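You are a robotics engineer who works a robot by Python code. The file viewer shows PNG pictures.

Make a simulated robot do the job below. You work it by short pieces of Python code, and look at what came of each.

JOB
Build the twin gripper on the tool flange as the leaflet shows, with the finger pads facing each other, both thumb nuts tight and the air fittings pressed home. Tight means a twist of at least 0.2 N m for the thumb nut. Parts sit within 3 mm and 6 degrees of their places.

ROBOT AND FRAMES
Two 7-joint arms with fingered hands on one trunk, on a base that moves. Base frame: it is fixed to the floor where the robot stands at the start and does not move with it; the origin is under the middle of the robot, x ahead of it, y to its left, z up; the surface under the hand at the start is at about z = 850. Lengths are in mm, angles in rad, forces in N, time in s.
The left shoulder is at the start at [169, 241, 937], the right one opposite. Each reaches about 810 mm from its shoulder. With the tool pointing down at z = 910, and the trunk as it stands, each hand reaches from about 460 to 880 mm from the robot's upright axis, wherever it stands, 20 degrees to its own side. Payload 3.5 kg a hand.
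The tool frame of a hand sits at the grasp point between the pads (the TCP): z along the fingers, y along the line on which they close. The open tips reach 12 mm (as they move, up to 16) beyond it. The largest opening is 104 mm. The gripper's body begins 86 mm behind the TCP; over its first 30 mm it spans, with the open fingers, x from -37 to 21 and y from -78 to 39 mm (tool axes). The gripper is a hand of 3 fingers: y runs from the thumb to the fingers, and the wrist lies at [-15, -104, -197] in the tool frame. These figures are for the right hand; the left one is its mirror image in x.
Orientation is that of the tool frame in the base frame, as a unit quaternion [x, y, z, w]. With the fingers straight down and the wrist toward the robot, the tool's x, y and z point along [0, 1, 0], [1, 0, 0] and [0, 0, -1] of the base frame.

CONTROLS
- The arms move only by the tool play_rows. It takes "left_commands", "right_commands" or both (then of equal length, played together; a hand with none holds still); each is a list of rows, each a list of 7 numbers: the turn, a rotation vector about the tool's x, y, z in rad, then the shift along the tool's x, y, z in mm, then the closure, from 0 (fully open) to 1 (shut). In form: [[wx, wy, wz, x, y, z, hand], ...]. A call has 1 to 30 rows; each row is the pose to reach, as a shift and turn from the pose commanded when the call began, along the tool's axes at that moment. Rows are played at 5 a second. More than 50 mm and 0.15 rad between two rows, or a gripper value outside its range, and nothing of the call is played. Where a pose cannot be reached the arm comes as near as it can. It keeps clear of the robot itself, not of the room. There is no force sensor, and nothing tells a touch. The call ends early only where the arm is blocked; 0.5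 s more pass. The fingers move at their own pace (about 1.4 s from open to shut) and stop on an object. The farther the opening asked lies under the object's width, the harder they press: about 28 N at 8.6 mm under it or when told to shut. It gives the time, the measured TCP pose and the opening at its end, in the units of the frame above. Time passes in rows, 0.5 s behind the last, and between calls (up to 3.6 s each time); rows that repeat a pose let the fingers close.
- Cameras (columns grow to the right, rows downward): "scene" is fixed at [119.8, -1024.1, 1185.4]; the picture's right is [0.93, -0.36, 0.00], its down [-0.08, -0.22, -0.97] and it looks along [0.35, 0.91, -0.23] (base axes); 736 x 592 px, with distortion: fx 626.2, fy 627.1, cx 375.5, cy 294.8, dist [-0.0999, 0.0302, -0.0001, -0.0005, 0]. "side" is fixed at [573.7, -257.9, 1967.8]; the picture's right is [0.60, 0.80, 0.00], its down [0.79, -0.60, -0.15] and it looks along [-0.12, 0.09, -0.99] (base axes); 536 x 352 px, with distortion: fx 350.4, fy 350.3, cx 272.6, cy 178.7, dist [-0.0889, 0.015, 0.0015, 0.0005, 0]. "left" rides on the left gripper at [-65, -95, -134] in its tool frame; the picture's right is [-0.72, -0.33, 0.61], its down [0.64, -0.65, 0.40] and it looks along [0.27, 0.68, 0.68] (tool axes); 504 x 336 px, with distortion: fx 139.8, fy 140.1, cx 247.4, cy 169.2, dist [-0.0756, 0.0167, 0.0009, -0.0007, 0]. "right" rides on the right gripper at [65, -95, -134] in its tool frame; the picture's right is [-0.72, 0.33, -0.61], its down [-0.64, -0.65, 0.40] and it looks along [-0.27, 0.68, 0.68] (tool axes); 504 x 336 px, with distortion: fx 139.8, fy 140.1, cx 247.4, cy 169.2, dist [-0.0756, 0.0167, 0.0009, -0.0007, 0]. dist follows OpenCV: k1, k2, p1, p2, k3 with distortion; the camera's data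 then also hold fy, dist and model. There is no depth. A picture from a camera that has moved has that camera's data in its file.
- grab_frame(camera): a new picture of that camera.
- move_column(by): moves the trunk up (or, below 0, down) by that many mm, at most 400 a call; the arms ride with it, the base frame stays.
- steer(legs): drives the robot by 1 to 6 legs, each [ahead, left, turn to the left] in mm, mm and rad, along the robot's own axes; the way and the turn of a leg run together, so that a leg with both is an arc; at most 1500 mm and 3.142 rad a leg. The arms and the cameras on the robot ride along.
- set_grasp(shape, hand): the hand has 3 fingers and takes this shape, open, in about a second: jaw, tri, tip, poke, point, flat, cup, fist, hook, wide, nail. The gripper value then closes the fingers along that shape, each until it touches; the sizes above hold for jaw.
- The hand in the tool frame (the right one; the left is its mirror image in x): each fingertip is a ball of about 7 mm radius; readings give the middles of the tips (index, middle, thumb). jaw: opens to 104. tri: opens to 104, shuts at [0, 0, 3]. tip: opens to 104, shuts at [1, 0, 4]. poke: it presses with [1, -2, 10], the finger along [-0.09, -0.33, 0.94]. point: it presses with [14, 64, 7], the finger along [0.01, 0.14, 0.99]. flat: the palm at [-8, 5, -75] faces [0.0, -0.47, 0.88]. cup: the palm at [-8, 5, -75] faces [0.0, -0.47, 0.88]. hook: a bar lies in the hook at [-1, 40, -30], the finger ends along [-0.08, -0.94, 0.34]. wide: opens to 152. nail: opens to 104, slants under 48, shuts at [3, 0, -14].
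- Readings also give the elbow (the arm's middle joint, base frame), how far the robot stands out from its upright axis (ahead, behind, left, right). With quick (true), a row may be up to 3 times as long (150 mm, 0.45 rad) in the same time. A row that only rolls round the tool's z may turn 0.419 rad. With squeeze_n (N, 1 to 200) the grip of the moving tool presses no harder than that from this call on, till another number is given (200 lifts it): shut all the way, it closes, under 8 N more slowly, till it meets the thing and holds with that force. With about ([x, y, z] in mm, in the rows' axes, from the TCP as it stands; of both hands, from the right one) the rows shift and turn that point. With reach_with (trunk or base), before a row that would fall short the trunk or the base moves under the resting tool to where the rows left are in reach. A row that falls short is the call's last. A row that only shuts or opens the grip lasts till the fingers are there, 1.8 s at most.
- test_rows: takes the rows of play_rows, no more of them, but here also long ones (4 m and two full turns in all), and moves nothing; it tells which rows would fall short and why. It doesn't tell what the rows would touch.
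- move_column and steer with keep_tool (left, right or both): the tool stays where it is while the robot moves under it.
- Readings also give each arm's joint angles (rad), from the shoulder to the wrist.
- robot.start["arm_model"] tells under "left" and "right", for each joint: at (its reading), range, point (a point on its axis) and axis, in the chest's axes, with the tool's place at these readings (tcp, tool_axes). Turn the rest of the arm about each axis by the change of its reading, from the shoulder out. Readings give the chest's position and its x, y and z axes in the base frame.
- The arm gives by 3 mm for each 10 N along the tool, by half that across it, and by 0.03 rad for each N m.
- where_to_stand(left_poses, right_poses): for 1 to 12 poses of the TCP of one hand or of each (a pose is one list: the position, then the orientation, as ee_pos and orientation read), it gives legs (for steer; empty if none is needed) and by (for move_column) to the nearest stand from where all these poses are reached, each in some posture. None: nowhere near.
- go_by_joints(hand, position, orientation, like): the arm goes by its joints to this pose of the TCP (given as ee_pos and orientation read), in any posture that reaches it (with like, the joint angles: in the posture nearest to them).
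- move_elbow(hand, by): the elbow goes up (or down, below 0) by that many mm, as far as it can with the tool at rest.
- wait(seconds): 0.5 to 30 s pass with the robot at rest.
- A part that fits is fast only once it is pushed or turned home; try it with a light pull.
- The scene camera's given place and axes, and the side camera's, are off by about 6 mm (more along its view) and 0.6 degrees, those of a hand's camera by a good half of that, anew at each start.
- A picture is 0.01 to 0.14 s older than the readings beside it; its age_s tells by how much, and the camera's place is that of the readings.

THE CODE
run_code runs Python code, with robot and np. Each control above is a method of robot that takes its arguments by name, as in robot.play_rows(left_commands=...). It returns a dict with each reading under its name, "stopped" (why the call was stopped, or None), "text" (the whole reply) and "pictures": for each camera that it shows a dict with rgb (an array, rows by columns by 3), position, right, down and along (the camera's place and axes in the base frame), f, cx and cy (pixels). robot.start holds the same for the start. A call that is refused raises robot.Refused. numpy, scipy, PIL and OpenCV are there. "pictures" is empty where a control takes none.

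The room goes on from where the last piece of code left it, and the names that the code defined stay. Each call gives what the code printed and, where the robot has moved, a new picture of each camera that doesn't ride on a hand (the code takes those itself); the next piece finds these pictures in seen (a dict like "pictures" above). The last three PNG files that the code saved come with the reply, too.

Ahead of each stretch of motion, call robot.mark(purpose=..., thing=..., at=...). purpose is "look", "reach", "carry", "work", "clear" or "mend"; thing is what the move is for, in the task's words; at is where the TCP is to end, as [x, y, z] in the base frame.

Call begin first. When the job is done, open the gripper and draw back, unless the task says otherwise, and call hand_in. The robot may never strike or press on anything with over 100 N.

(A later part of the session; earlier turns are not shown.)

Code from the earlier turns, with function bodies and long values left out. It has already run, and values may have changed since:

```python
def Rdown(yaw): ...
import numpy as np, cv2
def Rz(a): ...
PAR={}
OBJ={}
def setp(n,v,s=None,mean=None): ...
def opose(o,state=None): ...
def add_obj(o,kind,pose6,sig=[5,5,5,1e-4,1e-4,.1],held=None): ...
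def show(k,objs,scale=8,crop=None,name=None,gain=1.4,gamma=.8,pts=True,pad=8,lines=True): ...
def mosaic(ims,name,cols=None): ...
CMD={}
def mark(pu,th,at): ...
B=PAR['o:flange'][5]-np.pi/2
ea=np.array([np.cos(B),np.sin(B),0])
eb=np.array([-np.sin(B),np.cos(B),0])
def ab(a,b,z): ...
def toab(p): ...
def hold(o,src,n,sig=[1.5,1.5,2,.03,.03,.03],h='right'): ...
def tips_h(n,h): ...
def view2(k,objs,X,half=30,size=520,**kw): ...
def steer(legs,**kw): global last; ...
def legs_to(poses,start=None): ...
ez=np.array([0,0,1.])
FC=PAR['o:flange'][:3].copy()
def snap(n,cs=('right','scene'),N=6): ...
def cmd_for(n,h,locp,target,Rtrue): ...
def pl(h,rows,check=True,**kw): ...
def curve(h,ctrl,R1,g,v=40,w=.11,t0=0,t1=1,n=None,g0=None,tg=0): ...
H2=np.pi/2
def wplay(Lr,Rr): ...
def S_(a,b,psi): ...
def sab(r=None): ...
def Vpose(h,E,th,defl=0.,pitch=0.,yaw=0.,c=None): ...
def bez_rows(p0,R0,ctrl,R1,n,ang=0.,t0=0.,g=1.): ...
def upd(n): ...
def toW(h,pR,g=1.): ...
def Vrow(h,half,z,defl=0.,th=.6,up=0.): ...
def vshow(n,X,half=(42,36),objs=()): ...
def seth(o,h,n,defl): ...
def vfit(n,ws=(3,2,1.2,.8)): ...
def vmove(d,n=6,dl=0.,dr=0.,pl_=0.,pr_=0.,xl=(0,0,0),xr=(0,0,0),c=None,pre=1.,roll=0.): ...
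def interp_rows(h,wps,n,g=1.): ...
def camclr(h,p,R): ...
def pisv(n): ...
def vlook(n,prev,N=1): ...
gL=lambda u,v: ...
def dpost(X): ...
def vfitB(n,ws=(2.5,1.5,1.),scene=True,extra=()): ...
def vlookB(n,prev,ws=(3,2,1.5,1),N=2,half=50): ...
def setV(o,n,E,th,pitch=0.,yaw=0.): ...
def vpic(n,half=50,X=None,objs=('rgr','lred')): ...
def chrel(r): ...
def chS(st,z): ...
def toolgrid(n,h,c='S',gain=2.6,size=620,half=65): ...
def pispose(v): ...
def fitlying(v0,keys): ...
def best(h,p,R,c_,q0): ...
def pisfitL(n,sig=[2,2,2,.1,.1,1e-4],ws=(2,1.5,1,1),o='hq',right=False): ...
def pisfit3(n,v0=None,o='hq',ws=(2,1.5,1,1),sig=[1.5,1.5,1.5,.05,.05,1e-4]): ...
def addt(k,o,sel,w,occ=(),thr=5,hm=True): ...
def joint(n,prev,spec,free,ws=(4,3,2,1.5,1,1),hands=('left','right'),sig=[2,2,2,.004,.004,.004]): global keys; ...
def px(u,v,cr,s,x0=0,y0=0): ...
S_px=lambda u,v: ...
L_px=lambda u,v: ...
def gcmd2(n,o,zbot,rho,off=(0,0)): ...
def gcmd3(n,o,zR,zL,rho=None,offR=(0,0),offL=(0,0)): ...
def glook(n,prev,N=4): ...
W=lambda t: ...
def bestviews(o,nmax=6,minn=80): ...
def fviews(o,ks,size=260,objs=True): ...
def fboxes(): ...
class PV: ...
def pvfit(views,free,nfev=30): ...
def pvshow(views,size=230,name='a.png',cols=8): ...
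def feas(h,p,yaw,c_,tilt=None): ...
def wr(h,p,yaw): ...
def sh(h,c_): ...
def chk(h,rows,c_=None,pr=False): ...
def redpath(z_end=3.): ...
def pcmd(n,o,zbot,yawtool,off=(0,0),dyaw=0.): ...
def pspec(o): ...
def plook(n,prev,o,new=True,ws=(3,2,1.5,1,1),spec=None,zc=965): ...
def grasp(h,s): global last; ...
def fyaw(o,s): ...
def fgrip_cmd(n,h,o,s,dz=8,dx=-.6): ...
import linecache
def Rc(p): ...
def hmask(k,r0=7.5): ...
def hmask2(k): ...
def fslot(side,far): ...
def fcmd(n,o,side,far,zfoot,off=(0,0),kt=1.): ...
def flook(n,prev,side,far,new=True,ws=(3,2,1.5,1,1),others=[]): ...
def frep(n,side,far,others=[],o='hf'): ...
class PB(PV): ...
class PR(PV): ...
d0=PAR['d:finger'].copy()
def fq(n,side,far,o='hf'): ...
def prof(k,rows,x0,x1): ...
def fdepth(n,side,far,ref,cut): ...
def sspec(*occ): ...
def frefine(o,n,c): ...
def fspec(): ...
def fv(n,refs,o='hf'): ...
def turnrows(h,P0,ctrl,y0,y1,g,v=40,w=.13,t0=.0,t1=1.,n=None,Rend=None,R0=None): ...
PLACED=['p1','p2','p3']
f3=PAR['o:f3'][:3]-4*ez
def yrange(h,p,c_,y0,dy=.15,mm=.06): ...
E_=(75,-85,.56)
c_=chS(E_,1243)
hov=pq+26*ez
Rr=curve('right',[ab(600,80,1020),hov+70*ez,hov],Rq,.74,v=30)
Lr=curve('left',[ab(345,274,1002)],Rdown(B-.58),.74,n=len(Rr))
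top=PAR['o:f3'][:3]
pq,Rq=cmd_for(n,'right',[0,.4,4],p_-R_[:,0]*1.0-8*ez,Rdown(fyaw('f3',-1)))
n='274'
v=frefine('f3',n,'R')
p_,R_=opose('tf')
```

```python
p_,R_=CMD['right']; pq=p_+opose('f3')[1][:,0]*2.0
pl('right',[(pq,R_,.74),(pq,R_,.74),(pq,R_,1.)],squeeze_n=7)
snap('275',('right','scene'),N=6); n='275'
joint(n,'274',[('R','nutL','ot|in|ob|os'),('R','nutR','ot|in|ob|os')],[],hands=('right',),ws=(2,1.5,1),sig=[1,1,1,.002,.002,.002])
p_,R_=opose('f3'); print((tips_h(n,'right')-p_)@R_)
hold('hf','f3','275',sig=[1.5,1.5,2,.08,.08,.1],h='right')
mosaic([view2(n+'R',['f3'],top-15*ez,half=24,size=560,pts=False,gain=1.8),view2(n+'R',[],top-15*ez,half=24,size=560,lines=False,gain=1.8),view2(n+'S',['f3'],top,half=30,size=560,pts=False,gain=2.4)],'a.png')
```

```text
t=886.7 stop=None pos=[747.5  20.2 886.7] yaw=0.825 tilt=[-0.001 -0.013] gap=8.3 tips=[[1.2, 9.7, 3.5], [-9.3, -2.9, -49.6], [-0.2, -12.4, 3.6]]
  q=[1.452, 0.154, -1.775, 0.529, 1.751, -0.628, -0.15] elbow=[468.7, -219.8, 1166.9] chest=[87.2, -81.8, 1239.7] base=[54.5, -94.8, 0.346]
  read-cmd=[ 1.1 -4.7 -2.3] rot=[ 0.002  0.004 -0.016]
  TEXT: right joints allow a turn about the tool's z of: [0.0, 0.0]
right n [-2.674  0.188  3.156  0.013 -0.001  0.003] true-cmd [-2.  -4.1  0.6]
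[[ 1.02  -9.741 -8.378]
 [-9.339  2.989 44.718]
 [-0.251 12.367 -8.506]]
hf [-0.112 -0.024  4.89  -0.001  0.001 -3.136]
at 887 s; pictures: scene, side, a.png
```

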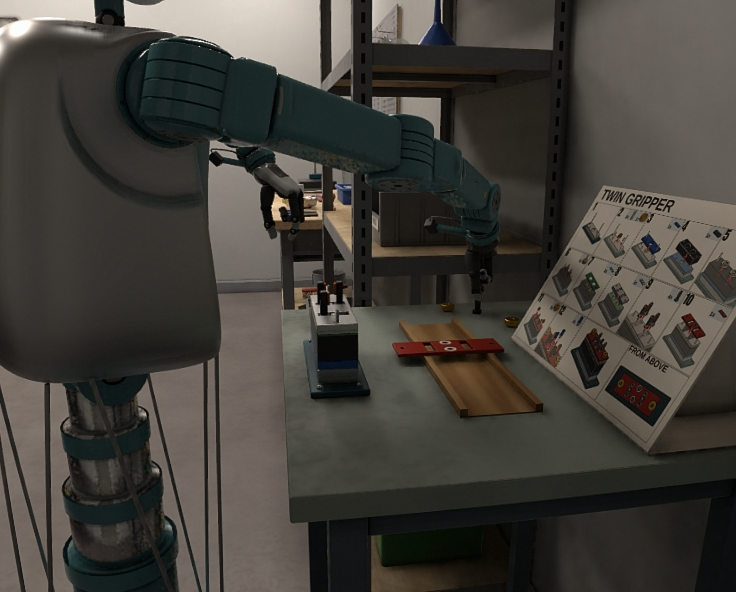

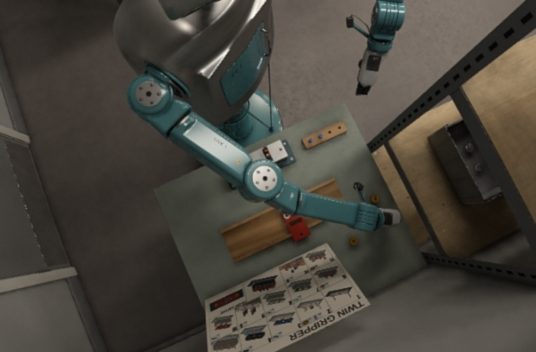

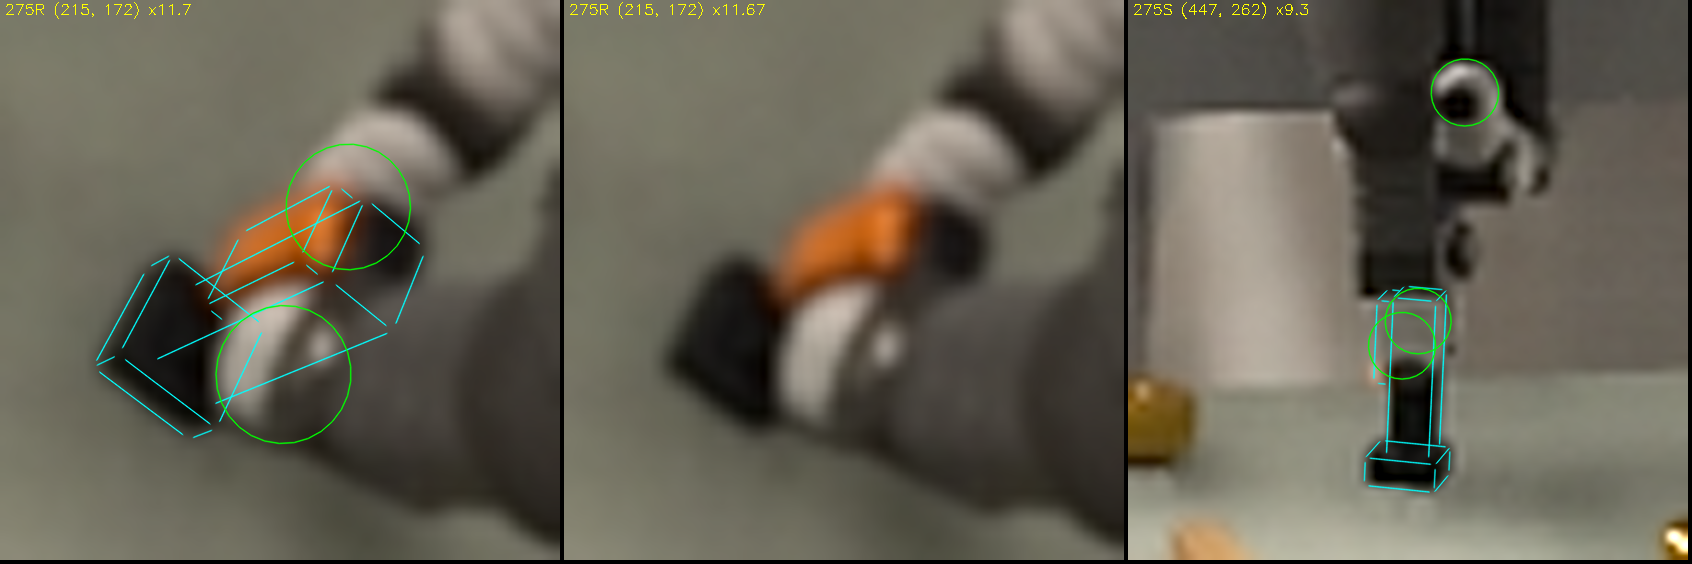

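```python
CP=(90,-124,.162)
def viastand(p,yaw,st):
    s=sab(); d=np.array(p[:2])-st[:2]; th=s[2]-st[2]; v=Rz(th)[:2,:2]@d+s[:2]; return ab(v[0],v[1],p[2]),yaw+th
tg,yw=viastand((465,-112,1032),H2,CP); print(toab(tg),yw)
p_,R_=CMD['right']; e_=R_@Rdown(fyaw('f3',-1)).T
r1=[(p_+4*ez,R_,1.)]
r2=turnrows('right',r1[-1][0],[p_+110*ez-15*ea-10*eb,ab(560,120,1035),tg],fyaw('f3',-1),B+yw,1.,v=32,Rend=e_@Rdown(B+yw),R0=R_,t0=.15)
rows=r1+r2; chk('right',rows)
mark('carry','finger',ab(425,-115,976))
pl('right',rows)
steer(legs_to([S_(*CP)])[0]); print(sab(),toab(CMD['right'][0]),toab(CMD['left'][0]))
snap('276',('left','right','scene'),N=6); n='276'
setp('n:276:right',PAR['n:257:right'],[4,4,3,.01,.01,.01]); setp('n:276:left',PAR['n:257:left'],[4,4,3,.01,.01,.01])
joint(n,None,fspec(),[],ws=(5,4,3,2,1.5,1))
mosaic([show(n+'R',['grey','flange','red','holder','hf'],1.9,crop=(0,0,504,336),pts=False),show(n+'L',['grey','flange','red','holder','hf','nutL','nutR'],1.9,crop=(0,0,504,336),pts=False)],'a.png')
```

```text
[ 414.3   75.8 1032. ] 1.9699129266840276
right 14 steps [31.99  0.09] err 0.0 marg 0.37 shelf 63 q [ 1.39  0.71 -1.27  2.15  1.46 -1.15 -0.03] elbow [ 543. -275. 1176.]
t=890.0 stop=None pos=[ 422.   -12.4 1029.8] yaw=1.749 tilt=[ 0.001 -0.008] gap=8.3 tips=[[1.2, 9.7, 3.5], [-8.8, -1.7, -59.0], [0.7, -12.1, 3.8]]
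  q=[1.871, 0.712, -1.845, 2.14, 1.625, -0.733, 0.0] elbow=[472.6, -386.5, 1284.0] chest=[87.0, -82.3, 1241.8] base=[54.5, -94.7, 0.346]
  read-cmd=[ 1.1  1.7 -2.2] rot=[ 0.007  0.003 -0.014]
  TEXT: right joints allow a turn about the tool's z of: [2.618, -3.142]
t=891.6 stop=None pos=[ 433.3 -209.5 1029.7] yaw=1.348 tilt=[-0.005 -0.005] gap=8.3 tips=[[1.2, 9.7, 3.5], [-8.8, -1.7, -59.0], [0.7, -12.1, 3.8]]
  q=[1.869, 0.714, -1.845, 2.138, 1.628, -0.731, -0.003] elbow=[335.3, -571.1, 1282.3] chest=[97.5, -142.6, 1242.1] base=[54.8, -139.5, -0.051]
  read-cmd=[ 1.7  1.1 -2.2] rot=[ 0.007  0.    -0.014]
t=891.6 stop=None pos=[ 489.3   -9.  1003.9] yaw=-1.187 tilt=[-0.01   0.018] gap=24.6 tips=[[-0.1, 21.2, 5.0], [8.2, -3.7, -47.2], [-0.2, -21.8, 3.0]]
  q=[1.979, 0.96, -2.082, 2.098, 1.642, -0.641, -0.075] elbow=[325.4, 318.0, 1286.1] chest=[97.5, -142.6, 1242.1] base=[54.8, -139.5, -0.051]
  read-cmd=[ 2.1 -1.5  1.2] rot=[0.02  0.006 0.006]
[461.0, 240.0, 546.0, 484.0]
[  83.2   -124.6      0.163] [ 466.6 -114.  1031.9] [ 477.7   96.4 1002.7]
left n [ 0.859 -1.489  2.162  0.008  0.009  0.001] true-cmd [ 2.9 -2.3  2.1]
right n [-1.353 -0.098  1.151 -0.002 -0.     0.003] true-cmd [ 0.1  1.2 -0.6]
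at 892 s; pictures: scene, side, a.png
```

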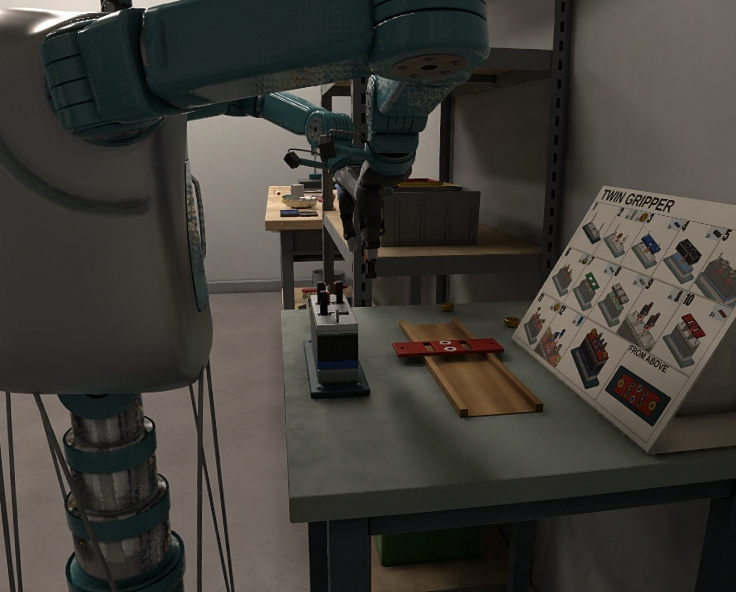

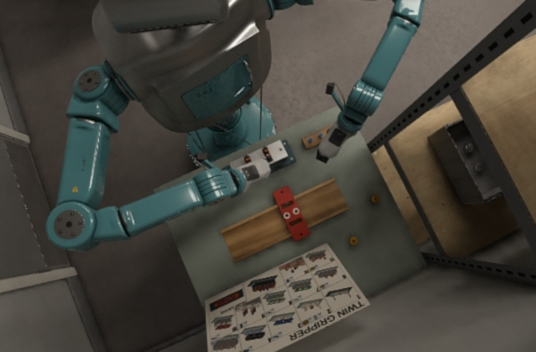

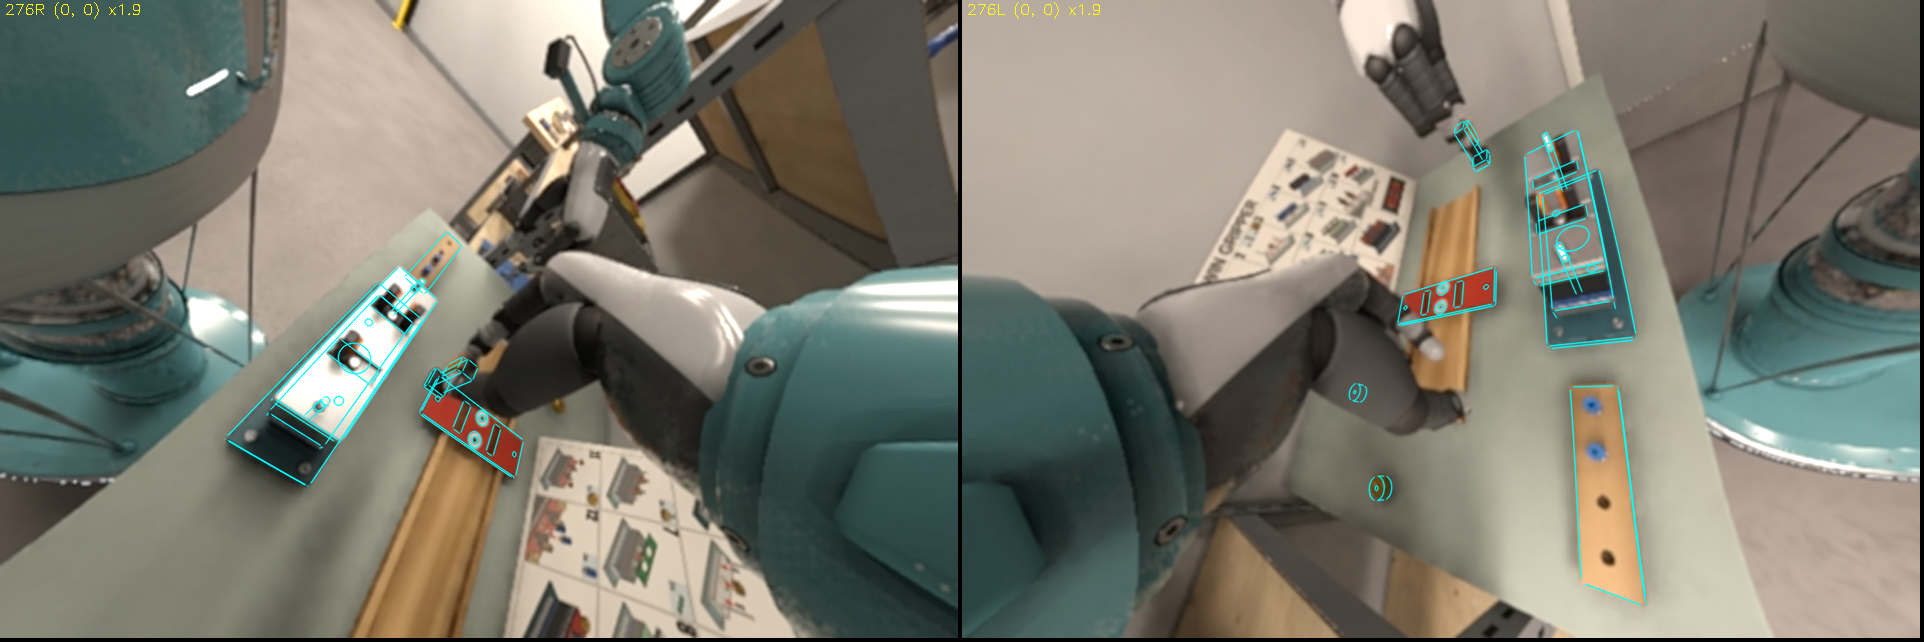

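```python
PAR['d:finger'][[0,1,2,3,4]]=[15.3,15.3,6.2,9.4,11.2]; PAR['o:hf'][1]=-1.0; h1=PAR['o:hf'].copy()
REF={'S':'252S','L':None,'R':None}
for cs,fr in (('S',[0,2,4]),('L',[2,4]),('R',[3,4,5]),('SL',[0,2,3,4]),('SLR',[0,2,3,4,5])):
    PAR['o:hf'][:]=h1
    vs=fv(n,{c:REF[c] for c in cs})
    for v in vs:
        if v.k[-1]=='R': v.ok&=~cv2.dilate(((v.raw[...,0]>2.2*v.raw[...,1])&(np.arange(v.h)[:,None]>v.h*.55)).astype(np.uint8),np.ones((3,3),np.uint8)).astype(bool)
    print(cs,round(pvfit(vs,{'o:hf':fr})),PAR['o:hf'].round(3),fq(n,-1,1))
pvshow(vs,300,cols=6,name='b.png')
X=opose('hf',n)[0]-22*ez
mosaic([view2(n+c,['hf'],X,half=hh,size=600,pts=False,gain=2) for c,hh in (('R',20),('L',18),('S',26))],'a.png')
```

```text
S 540 [-0.969 -1.     6.969 -0.001  0.046 -3.136] foot a,b: 38.10 1.15 z 997.35  tilt a,b 0.048 0.010 yaw -0.002
L 662 [-0.112 -1.     8.305 -0.001  0.052 -3.136] foot a,b: 38.72 1.16 z 998.70  tilt a,b 0.054 0.010 yaw -0.002
R 167 [-0.112 -1.     4.89   0.028  0.005 -3.191] foot a,b: 40.64 2.32 z 995.23  tilt a,b 0.006 -0.019 yaw -0.057
SL 1361 [-0.841 -1.     6.985 -0.057  0.014 -3.136] foot a,b: 39.52 -1.15 z 997.41  tilt a,b 0.016 0.066 yaw -0.002
SLR 1498 [-0.248 -1.     7.485 -0.026  0.049 -3.211] foot a,b: 38.69 0.15 z 997.89  tilt a,b 0.051 0.034 yaw -0.078
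at 892 s; pictures: b.png, a.png
```

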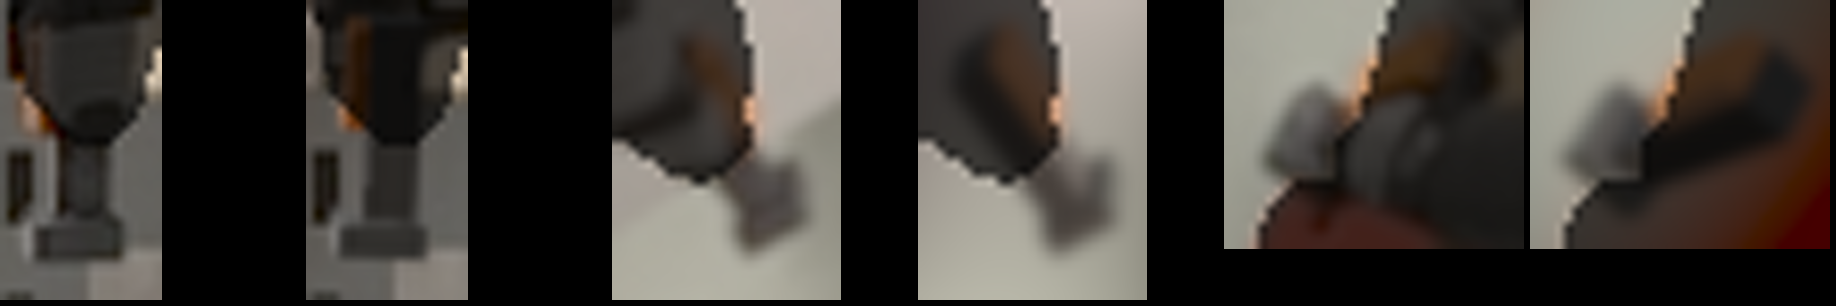

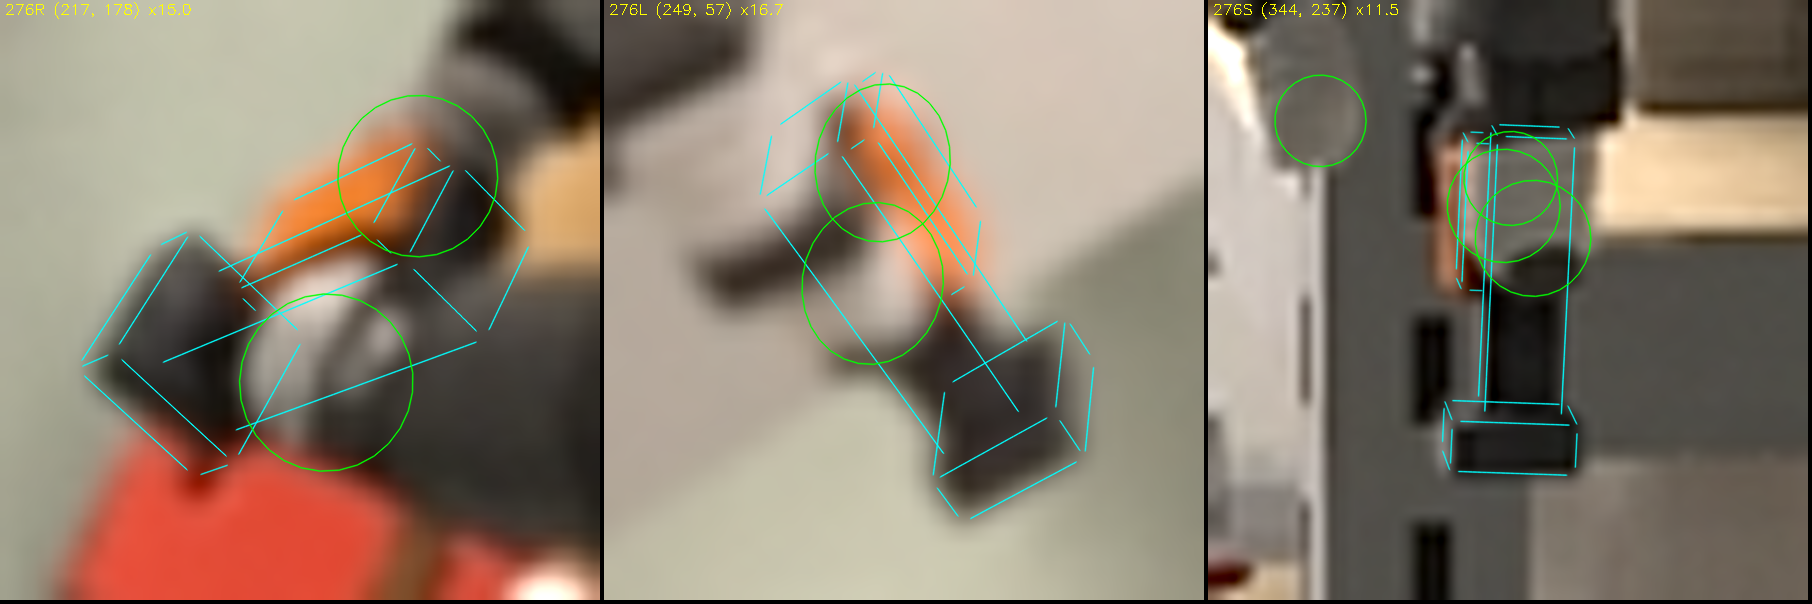

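```python
PAR['o:hf'][:]=[-1.2,-1,6.7,-.015,.025,-3.185]; print(fq(n,-1,1))
pq,Rq=fcmd('276','hf',-1,1,952.5,off=(.3,0))
rows=curve('right',[pq+45*ez+3*ea,pq+20*ez,pq],Rq,1.,v=14,t1=.7); chk('right',rows)
pl('right',rows)
flook('277','276',-1,1,others=PLACED)
n='277'; h1=PAR['o:hf'].copy()
REF={'S':'276S','L':'276L','R':None}
for cs,fr in (('S',[0,2,4]),('L',[2,4]),('SL',[0,2,3,4])):
    PAR['o:hf'][:]=h1
    vs=[PR(n+c,'hf',REF[c],mk=hmask2(n+c),pad=3) for c in cs]
    print(cs,round(pvfit(vs,{'o:hf':fr})),PAR['o:hf'].round(3),fq(n,-1,1))
pvshow(vs,300,cols=6,name='b.png'); PAR['o:hf'][:]=h1
```

```text
foot a,b: 38.73 0.58 z 997.06  tilt a,b 0.026 0.024 yaw -0.051
right 6 steps [13.8   0.02] err 0.0 marg 0.23 shelf 362 q [ 1.32  0.76 -1.41  2.28  1.29 -1.02  0.02] elbow [ 438. -500. 1163.]
t=893.3 stop=None pos=[ 394.6 -202.6  986.1] yaw=1.401 tilt=[0.021 0.012] gap=8.3 tips=[[1.2, 9.7, 3.5], [-8.8, -1.7, -59.0], [0.7, -12.1, 3.8]]
  q=[1.768, 0.721, -1.906, 2.265, 1.33, -0.663, 0.161] elbow=[335.9, -575.3, 1257.4] chest=[96.3, -143.8, 1241.9] base=[54.8, -139.7, -0.053]
  read-cmd=[ 1.7  0.9 -1.3] rot=[ 0.007  0.005 -0.013]
  TEXT: right joints allow a turn about the tool's z of: [2.269, -3.491]
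left n [ 1.035 -0.705  2.19   0.008  0.01   0.002] true-cmd [ 2.9 -3.2  2.4]
right n [-1.653 -0.367  0.295  0.006 -0.005 -0.001] true-cmd [ 0.   1.1 -2. ]
foot-slot a,b: 0.18 0.13 z 951.07  tilt a,b 0.002 -0.007 yaw err -0.005
S 927 [-1.311 -1.     8.316 -0.015  0.013 -3.185] foot a,b: 0.52 0.11 z 952.69  tilt a,b -0.010 -0.007 yaw -0.005
L 984 [-1.2   -1.     9.373 -0.015 -0.024 -3.185] foot a,b: 2.11 0.15 z 953.79  tilt a,b -0.047 -0.009 yaw -0.005
SL 2001 [-0.815 -1.     8.048  0.021  0.019 -3.185] foot a,b: 0.69 1.62 z 952.47  tilt a,b -0.002 -0.043 yaw -0.004
at 893 s; pictures: scene, side, a.png, b.png
```

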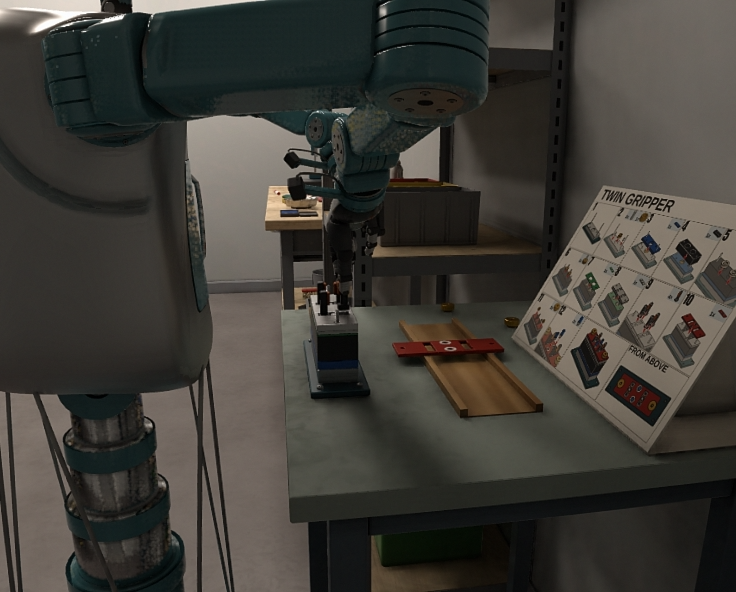

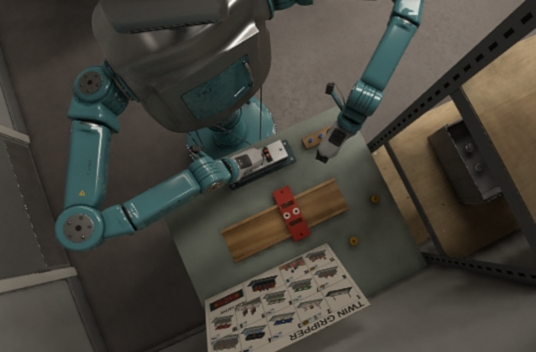

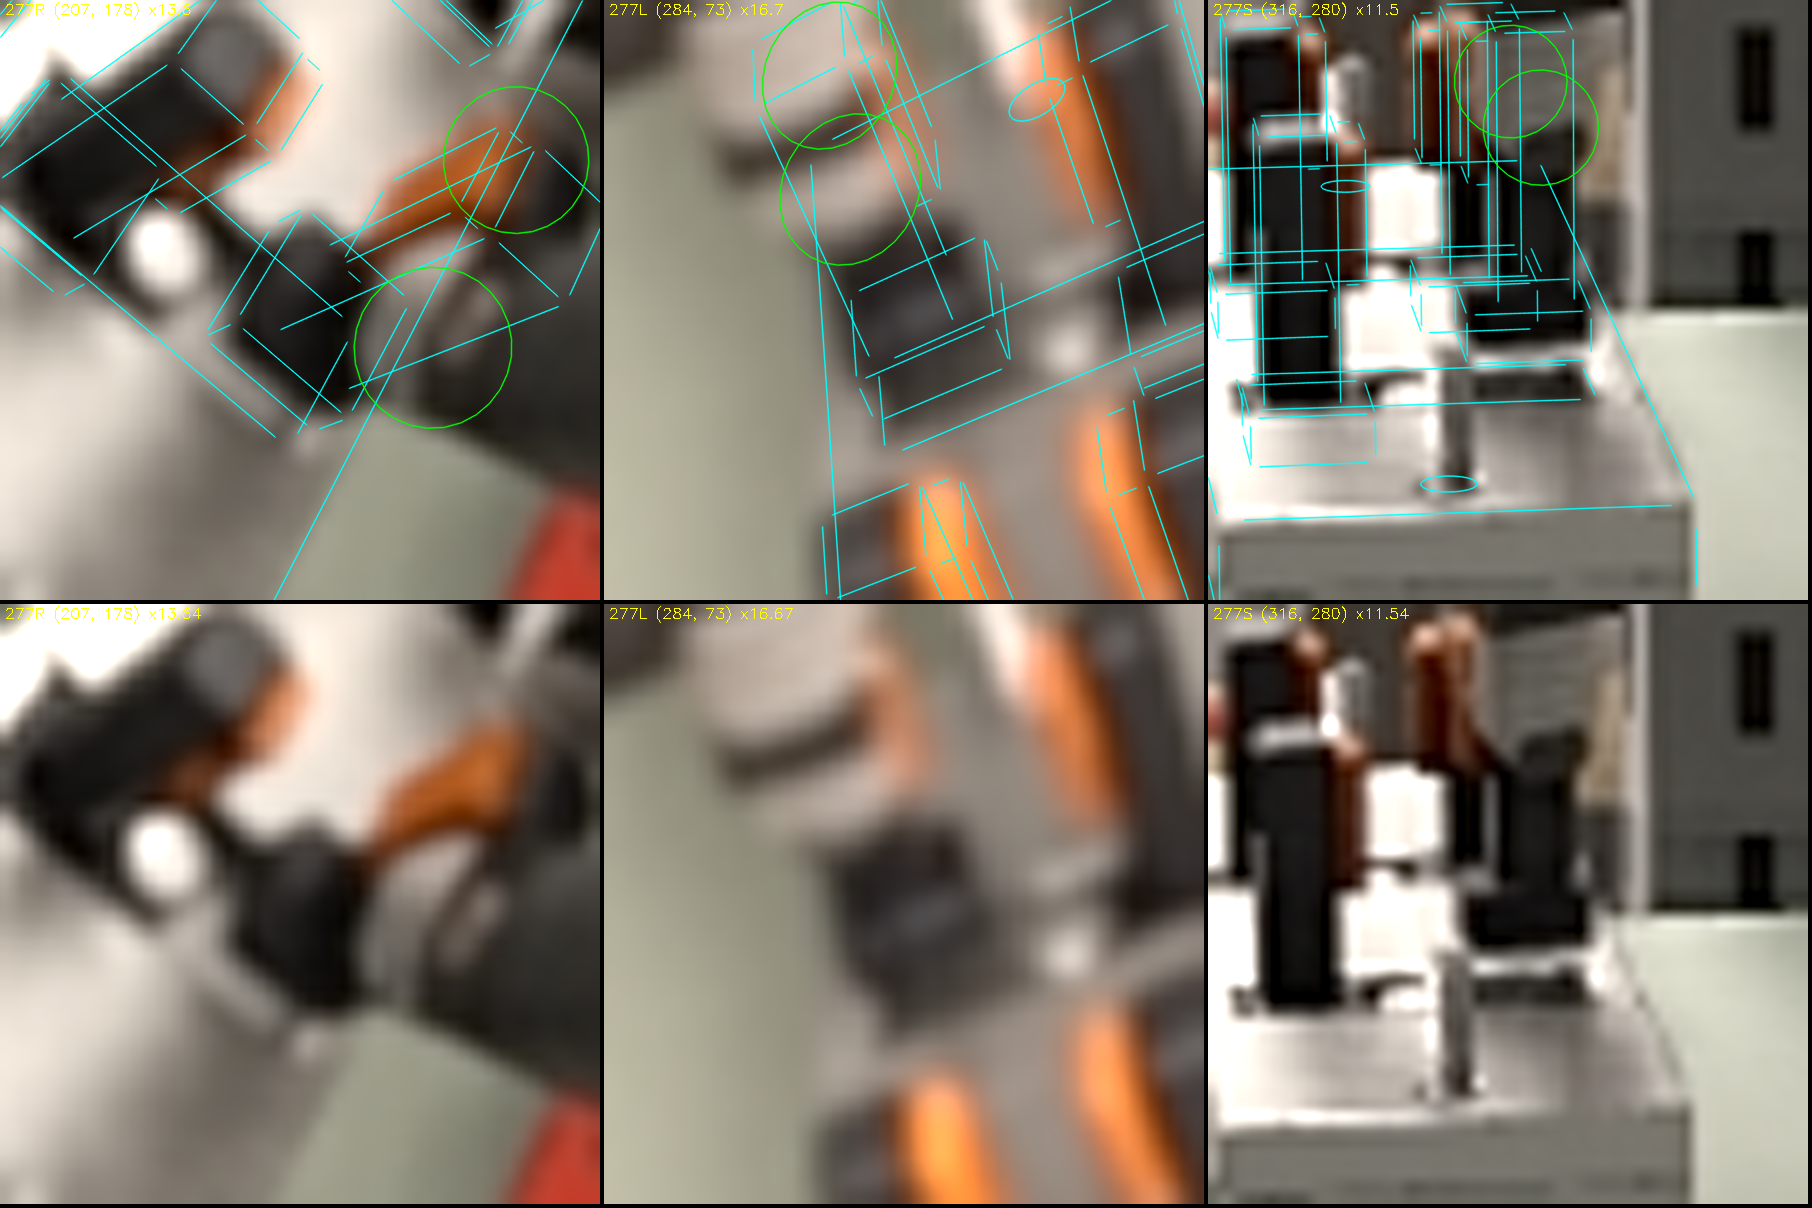

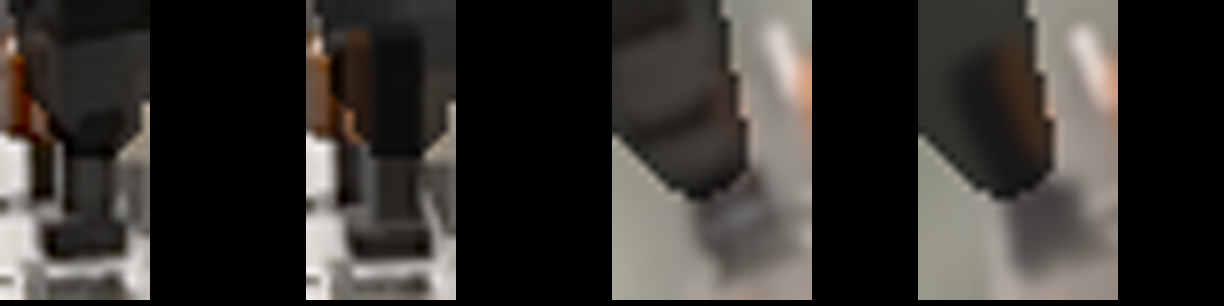

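```python
PAR['o:hf'][:]=[-1.3,-1,8.0,-.015,.018,-3.185]
p_,R_=CMD['right']; pq=p_-.2*ea-.2*eb
mark('work','finger into its pocket',pq-13*ez)
pl('right',[(pq-z*ez,R_,1.) for z in (1,3.5,5.5,7,8.5,10)])
flook('278','277',-1,1,others=PLACED)
```

```text
t=895.0 stop=None pos=[ 393.4 -201.5  974.8] yaw=1.401 tilt=[0.023 0.012] gap=8.3 tips=[[1.2, 9.7, 3.5], [-8.8, -1.7, -59.0], [0.7, -12.1, 3.8]]
  q=[1.747, 0.71, -1.932, 2.253, 1.286, -0.641, 0.173] elbow=[339.4, -572.2, 1250.4] chest=[95.8, -143.3, 1244.8] base=[54.8, -139.7, -0.053]
  read-cmd=[ 0.8  2.2 -2.6] rot=[ 0.007  0.003 -0.013]
  TEXT: right joints allow a turn about the tool's z of: [2.269, -3.491]
left n [ 1.412 -0.207  2.699  0.006  0.011  0.002] true-cmd [ 3.  -2.5  2.8]
right n [-0.482 -0.191  0.285  0.007 -0.004 -0.002] true-cmd [ 0.1  1.7 -2.3]
foot-slot a,b: 0.08 0.55 z 942.02  tilt a,b -0.006 -0.008 yaw err -0.005
at 895 s; pictures: scene, side, a.png
```

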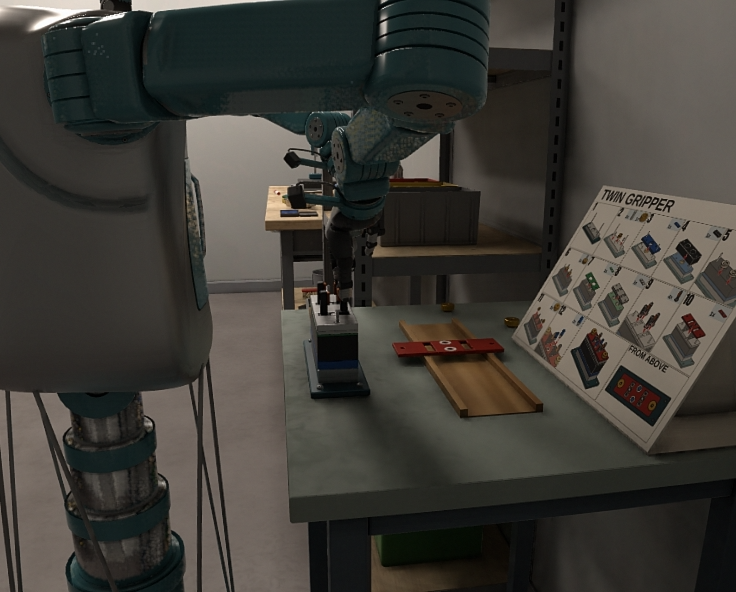

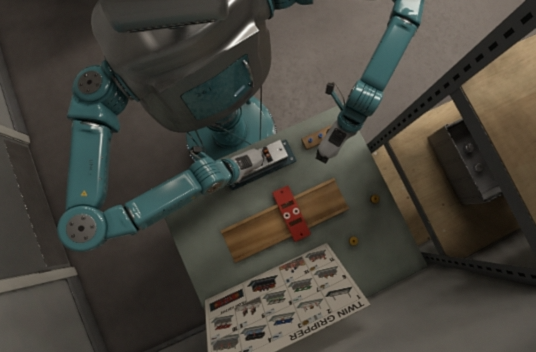

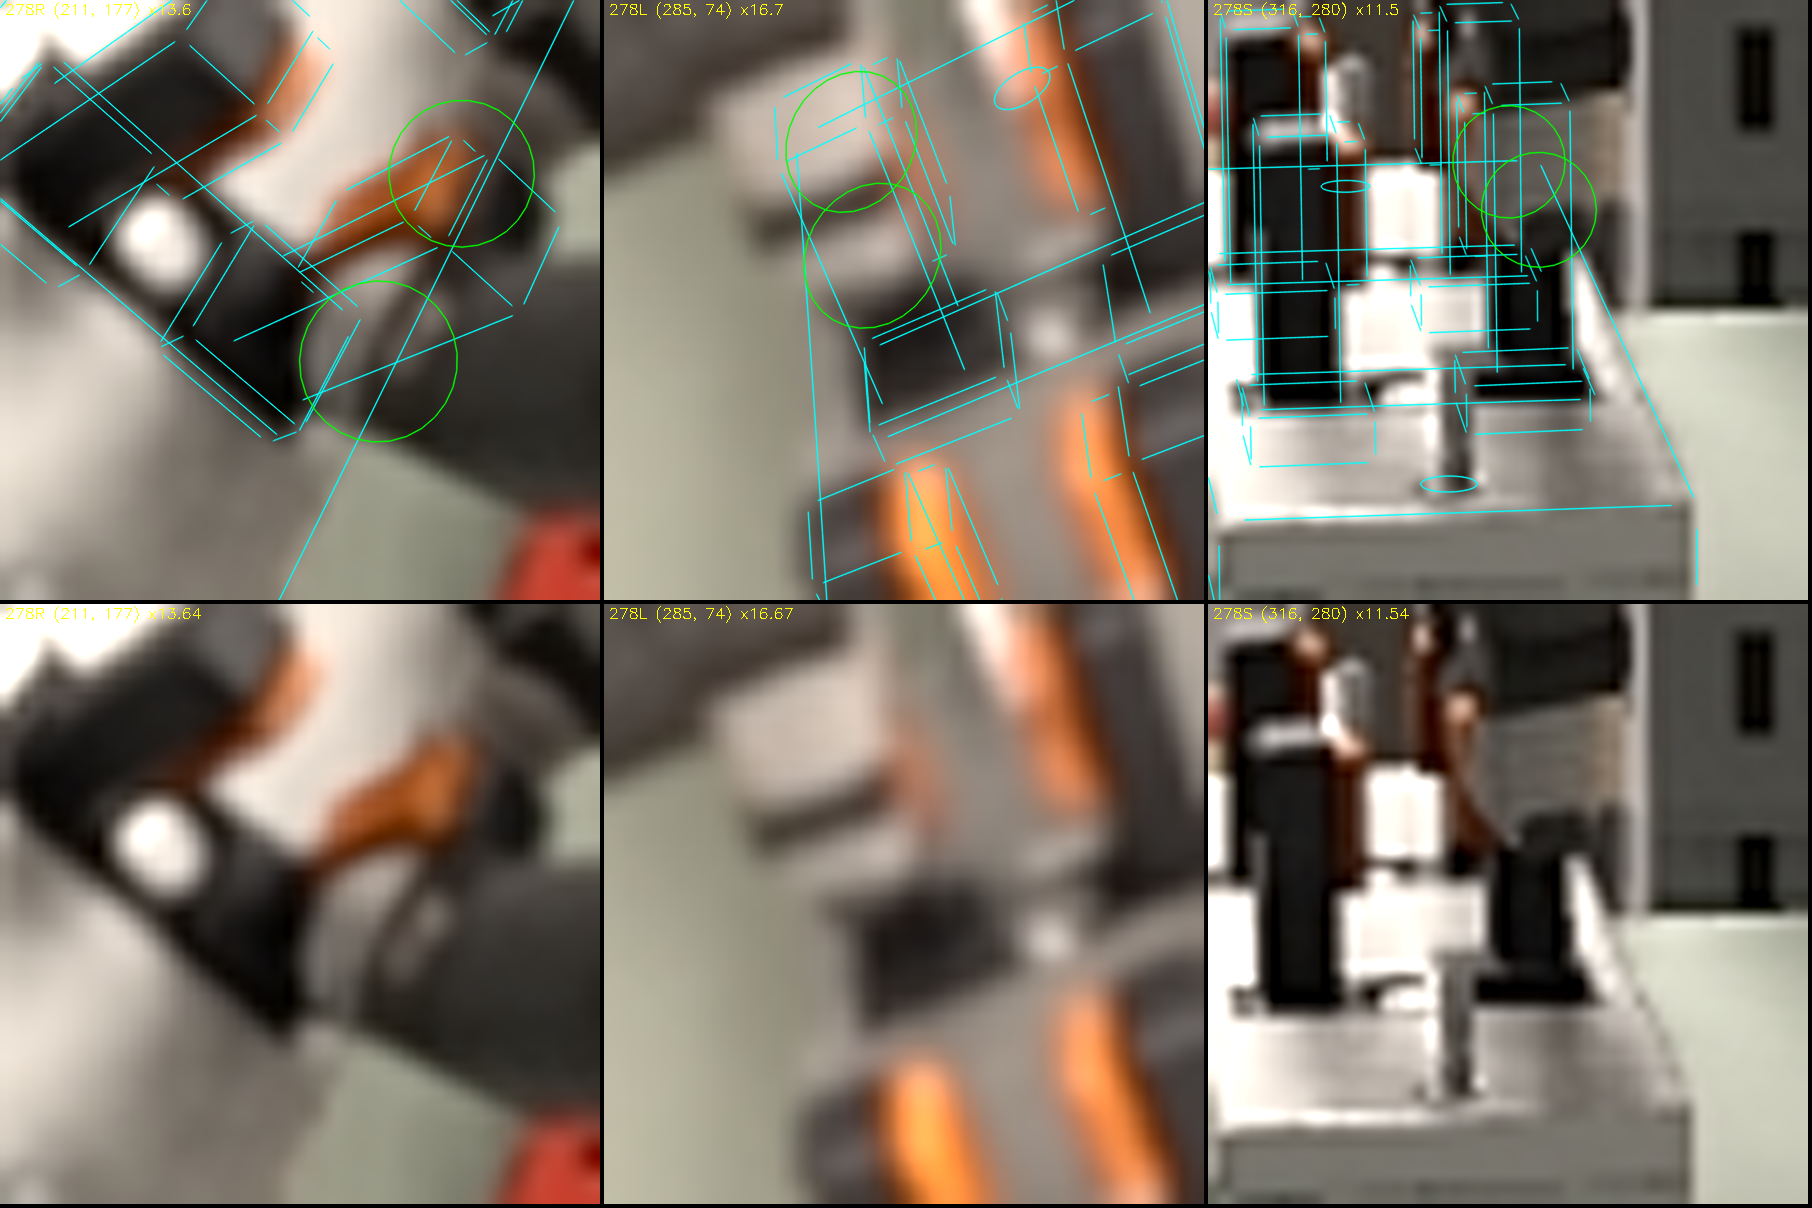

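```python
p_,R_=CMD['right']; pq=p_-3.*ez
mark('clear','finger',pq+36*ez)
pl('right',[(p_-1.5*ez,R_,1.),(pq,R_,1.),(pq,R_,.74),(pq+5*ez,R_,.74),(pq+20*ez,R_,.74),(pq+33*ez+5*ea,R_,.74),(pq+38*ez+18*ea+4*eb,R_,.74)])
mark('reach','red cover plate',PAR['o:red'][:3])
grasp('right','tri')
snap('279',('left','right','scene'),N=6); PAR['d:finger']=d0.copy()
c,y=fslot(-1,1); add_obj('p4',OBJ['f4']['kind'],np.r_[c[:2],980,0,0,y],[1,1,1,.03,.03,.05]); PLACED=['p1','p2','p3','p4']
joint('279','278',sspec(*PLACED),[],ws=(3,2,1.5,1))
X=np.r_[FC[:2],955]
mosaic([view2('279'+c_,PLACED+['grey'],X,half=hh,size=600,pts=False,gain=1.6) for c_,hh in (('R',55),('L',45),('S',32))],'a.png')
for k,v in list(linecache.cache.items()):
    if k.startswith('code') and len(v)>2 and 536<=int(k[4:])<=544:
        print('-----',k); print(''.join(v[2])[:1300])
```

```text
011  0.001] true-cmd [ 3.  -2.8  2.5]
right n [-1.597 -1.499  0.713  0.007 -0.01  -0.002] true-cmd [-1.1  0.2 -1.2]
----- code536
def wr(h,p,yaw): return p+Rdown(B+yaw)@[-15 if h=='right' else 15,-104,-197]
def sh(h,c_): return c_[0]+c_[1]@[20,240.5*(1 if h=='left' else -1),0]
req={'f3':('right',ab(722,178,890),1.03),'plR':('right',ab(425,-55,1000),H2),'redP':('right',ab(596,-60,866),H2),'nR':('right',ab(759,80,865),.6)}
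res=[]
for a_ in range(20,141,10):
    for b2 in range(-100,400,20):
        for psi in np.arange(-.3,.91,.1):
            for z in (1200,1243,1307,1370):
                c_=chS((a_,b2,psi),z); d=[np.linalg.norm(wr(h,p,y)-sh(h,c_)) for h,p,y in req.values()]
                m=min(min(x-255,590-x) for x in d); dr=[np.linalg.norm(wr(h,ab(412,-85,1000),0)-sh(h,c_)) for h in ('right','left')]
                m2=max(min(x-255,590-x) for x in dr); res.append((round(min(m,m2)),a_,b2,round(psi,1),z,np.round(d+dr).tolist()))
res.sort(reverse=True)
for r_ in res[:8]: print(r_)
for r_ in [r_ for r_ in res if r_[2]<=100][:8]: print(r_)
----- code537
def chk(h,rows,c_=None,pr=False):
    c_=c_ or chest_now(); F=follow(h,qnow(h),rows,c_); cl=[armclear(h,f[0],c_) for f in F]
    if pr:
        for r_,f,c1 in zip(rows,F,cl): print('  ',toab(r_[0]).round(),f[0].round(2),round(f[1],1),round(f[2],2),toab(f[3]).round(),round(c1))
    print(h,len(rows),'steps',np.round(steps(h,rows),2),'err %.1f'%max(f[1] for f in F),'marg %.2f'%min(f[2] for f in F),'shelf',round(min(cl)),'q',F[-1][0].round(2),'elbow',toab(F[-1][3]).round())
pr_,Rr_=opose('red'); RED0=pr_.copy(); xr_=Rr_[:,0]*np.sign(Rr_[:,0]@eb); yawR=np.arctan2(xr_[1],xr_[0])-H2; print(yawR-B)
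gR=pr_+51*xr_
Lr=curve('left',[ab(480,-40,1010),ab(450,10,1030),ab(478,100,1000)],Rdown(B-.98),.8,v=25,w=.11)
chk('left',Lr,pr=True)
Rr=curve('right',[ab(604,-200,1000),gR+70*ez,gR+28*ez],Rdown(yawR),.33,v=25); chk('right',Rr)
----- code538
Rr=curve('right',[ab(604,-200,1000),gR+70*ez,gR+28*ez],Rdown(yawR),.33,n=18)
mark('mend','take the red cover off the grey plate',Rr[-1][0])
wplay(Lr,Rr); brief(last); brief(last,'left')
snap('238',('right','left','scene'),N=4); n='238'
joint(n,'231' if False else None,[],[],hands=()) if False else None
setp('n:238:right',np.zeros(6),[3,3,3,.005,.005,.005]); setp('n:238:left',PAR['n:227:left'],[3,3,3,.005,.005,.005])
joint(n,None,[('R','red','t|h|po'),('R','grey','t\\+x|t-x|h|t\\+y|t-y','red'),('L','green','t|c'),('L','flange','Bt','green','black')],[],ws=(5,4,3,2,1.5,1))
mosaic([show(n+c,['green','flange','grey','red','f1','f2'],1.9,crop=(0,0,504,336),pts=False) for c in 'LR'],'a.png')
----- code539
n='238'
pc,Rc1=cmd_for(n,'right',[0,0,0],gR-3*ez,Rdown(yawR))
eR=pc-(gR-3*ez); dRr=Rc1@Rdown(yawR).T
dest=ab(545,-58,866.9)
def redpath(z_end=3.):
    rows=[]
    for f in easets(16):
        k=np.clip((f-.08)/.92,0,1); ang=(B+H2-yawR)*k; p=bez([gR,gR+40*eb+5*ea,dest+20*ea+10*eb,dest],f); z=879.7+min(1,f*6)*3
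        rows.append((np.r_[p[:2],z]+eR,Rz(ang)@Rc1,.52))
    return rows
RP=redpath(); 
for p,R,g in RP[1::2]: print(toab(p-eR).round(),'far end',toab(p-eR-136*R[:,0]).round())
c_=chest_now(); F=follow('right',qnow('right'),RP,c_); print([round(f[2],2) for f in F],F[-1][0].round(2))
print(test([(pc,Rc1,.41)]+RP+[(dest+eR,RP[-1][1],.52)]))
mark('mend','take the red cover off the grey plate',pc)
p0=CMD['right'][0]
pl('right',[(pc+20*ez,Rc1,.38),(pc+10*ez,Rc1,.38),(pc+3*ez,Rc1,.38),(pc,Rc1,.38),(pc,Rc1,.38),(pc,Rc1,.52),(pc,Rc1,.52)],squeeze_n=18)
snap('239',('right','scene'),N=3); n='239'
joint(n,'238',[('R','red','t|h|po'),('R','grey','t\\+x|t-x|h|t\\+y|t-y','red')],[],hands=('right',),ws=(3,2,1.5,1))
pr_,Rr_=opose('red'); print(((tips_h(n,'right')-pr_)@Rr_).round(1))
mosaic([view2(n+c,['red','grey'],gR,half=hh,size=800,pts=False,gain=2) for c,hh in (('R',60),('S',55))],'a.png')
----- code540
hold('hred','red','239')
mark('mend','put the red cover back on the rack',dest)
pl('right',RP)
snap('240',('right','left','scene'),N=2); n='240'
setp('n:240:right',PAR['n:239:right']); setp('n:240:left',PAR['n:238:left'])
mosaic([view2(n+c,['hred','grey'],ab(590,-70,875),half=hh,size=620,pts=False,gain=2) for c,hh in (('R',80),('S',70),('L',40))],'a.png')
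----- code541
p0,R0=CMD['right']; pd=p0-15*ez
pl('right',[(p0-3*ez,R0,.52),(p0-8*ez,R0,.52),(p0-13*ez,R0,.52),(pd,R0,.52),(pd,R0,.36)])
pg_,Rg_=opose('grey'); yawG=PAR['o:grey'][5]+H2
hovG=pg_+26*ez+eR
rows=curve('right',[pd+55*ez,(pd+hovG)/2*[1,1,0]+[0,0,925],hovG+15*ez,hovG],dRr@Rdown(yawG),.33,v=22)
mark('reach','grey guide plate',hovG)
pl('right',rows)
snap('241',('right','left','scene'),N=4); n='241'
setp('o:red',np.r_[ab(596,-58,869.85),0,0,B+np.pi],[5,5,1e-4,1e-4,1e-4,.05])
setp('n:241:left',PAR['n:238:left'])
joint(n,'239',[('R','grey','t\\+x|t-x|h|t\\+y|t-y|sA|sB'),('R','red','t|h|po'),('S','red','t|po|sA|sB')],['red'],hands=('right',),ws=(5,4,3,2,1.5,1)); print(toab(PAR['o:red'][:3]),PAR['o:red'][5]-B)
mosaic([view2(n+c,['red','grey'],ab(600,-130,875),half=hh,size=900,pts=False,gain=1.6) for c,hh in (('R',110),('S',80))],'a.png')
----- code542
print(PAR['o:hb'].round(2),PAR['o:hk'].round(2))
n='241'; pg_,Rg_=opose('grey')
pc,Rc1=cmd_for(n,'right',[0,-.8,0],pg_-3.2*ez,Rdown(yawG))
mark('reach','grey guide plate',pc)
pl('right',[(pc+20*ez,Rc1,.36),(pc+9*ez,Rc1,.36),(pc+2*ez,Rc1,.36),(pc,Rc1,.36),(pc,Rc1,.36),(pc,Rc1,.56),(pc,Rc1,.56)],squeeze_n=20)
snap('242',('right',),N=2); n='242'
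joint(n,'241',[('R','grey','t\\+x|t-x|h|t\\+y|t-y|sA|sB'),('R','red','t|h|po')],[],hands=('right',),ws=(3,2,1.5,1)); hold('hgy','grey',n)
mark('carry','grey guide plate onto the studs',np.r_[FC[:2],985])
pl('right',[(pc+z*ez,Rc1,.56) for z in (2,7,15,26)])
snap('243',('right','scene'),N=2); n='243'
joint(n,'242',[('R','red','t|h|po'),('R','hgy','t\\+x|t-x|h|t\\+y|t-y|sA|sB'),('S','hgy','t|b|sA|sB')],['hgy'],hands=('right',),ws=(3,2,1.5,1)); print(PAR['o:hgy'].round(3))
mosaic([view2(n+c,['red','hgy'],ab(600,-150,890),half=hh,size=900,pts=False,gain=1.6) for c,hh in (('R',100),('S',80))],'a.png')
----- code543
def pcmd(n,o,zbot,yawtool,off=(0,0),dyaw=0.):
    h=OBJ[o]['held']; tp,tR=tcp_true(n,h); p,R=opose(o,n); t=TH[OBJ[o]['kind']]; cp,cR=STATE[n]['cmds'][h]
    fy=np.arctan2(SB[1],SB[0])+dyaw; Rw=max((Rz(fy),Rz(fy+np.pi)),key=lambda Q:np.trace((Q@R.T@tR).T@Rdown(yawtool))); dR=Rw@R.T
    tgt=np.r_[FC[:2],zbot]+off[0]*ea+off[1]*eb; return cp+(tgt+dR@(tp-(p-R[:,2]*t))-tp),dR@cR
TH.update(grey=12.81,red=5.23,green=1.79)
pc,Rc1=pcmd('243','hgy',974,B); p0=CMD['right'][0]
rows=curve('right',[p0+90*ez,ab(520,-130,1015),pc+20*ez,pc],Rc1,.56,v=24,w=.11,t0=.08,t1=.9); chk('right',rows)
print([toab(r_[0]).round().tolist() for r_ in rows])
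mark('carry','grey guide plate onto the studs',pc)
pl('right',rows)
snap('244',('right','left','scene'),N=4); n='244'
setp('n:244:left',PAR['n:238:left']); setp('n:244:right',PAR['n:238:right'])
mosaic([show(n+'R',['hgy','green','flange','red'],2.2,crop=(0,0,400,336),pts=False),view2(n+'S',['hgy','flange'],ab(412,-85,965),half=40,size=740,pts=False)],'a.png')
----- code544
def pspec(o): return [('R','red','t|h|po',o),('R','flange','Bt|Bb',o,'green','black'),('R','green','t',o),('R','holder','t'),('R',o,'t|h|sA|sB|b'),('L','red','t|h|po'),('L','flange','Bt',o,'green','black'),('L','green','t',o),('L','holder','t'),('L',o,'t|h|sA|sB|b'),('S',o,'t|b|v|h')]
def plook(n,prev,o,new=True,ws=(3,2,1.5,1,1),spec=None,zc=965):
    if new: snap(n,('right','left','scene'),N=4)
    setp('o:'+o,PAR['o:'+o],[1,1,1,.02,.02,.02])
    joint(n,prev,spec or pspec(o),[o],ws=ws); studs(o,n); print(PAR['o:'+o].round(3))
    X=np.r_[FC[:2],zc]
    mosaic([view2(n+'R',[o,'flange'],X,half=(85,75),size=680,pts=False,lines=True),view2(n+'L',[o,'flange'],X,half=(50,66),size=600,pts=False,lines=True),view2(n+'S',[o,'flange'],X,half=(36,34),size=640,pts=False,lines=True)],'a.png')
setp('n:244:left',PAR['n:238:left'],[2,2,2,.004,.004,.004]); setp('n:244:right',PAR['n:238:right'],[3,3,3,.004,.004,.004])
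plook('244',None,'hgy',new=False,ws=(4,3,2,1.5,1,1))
at 899 s; pictures: scene, side, a.png
```

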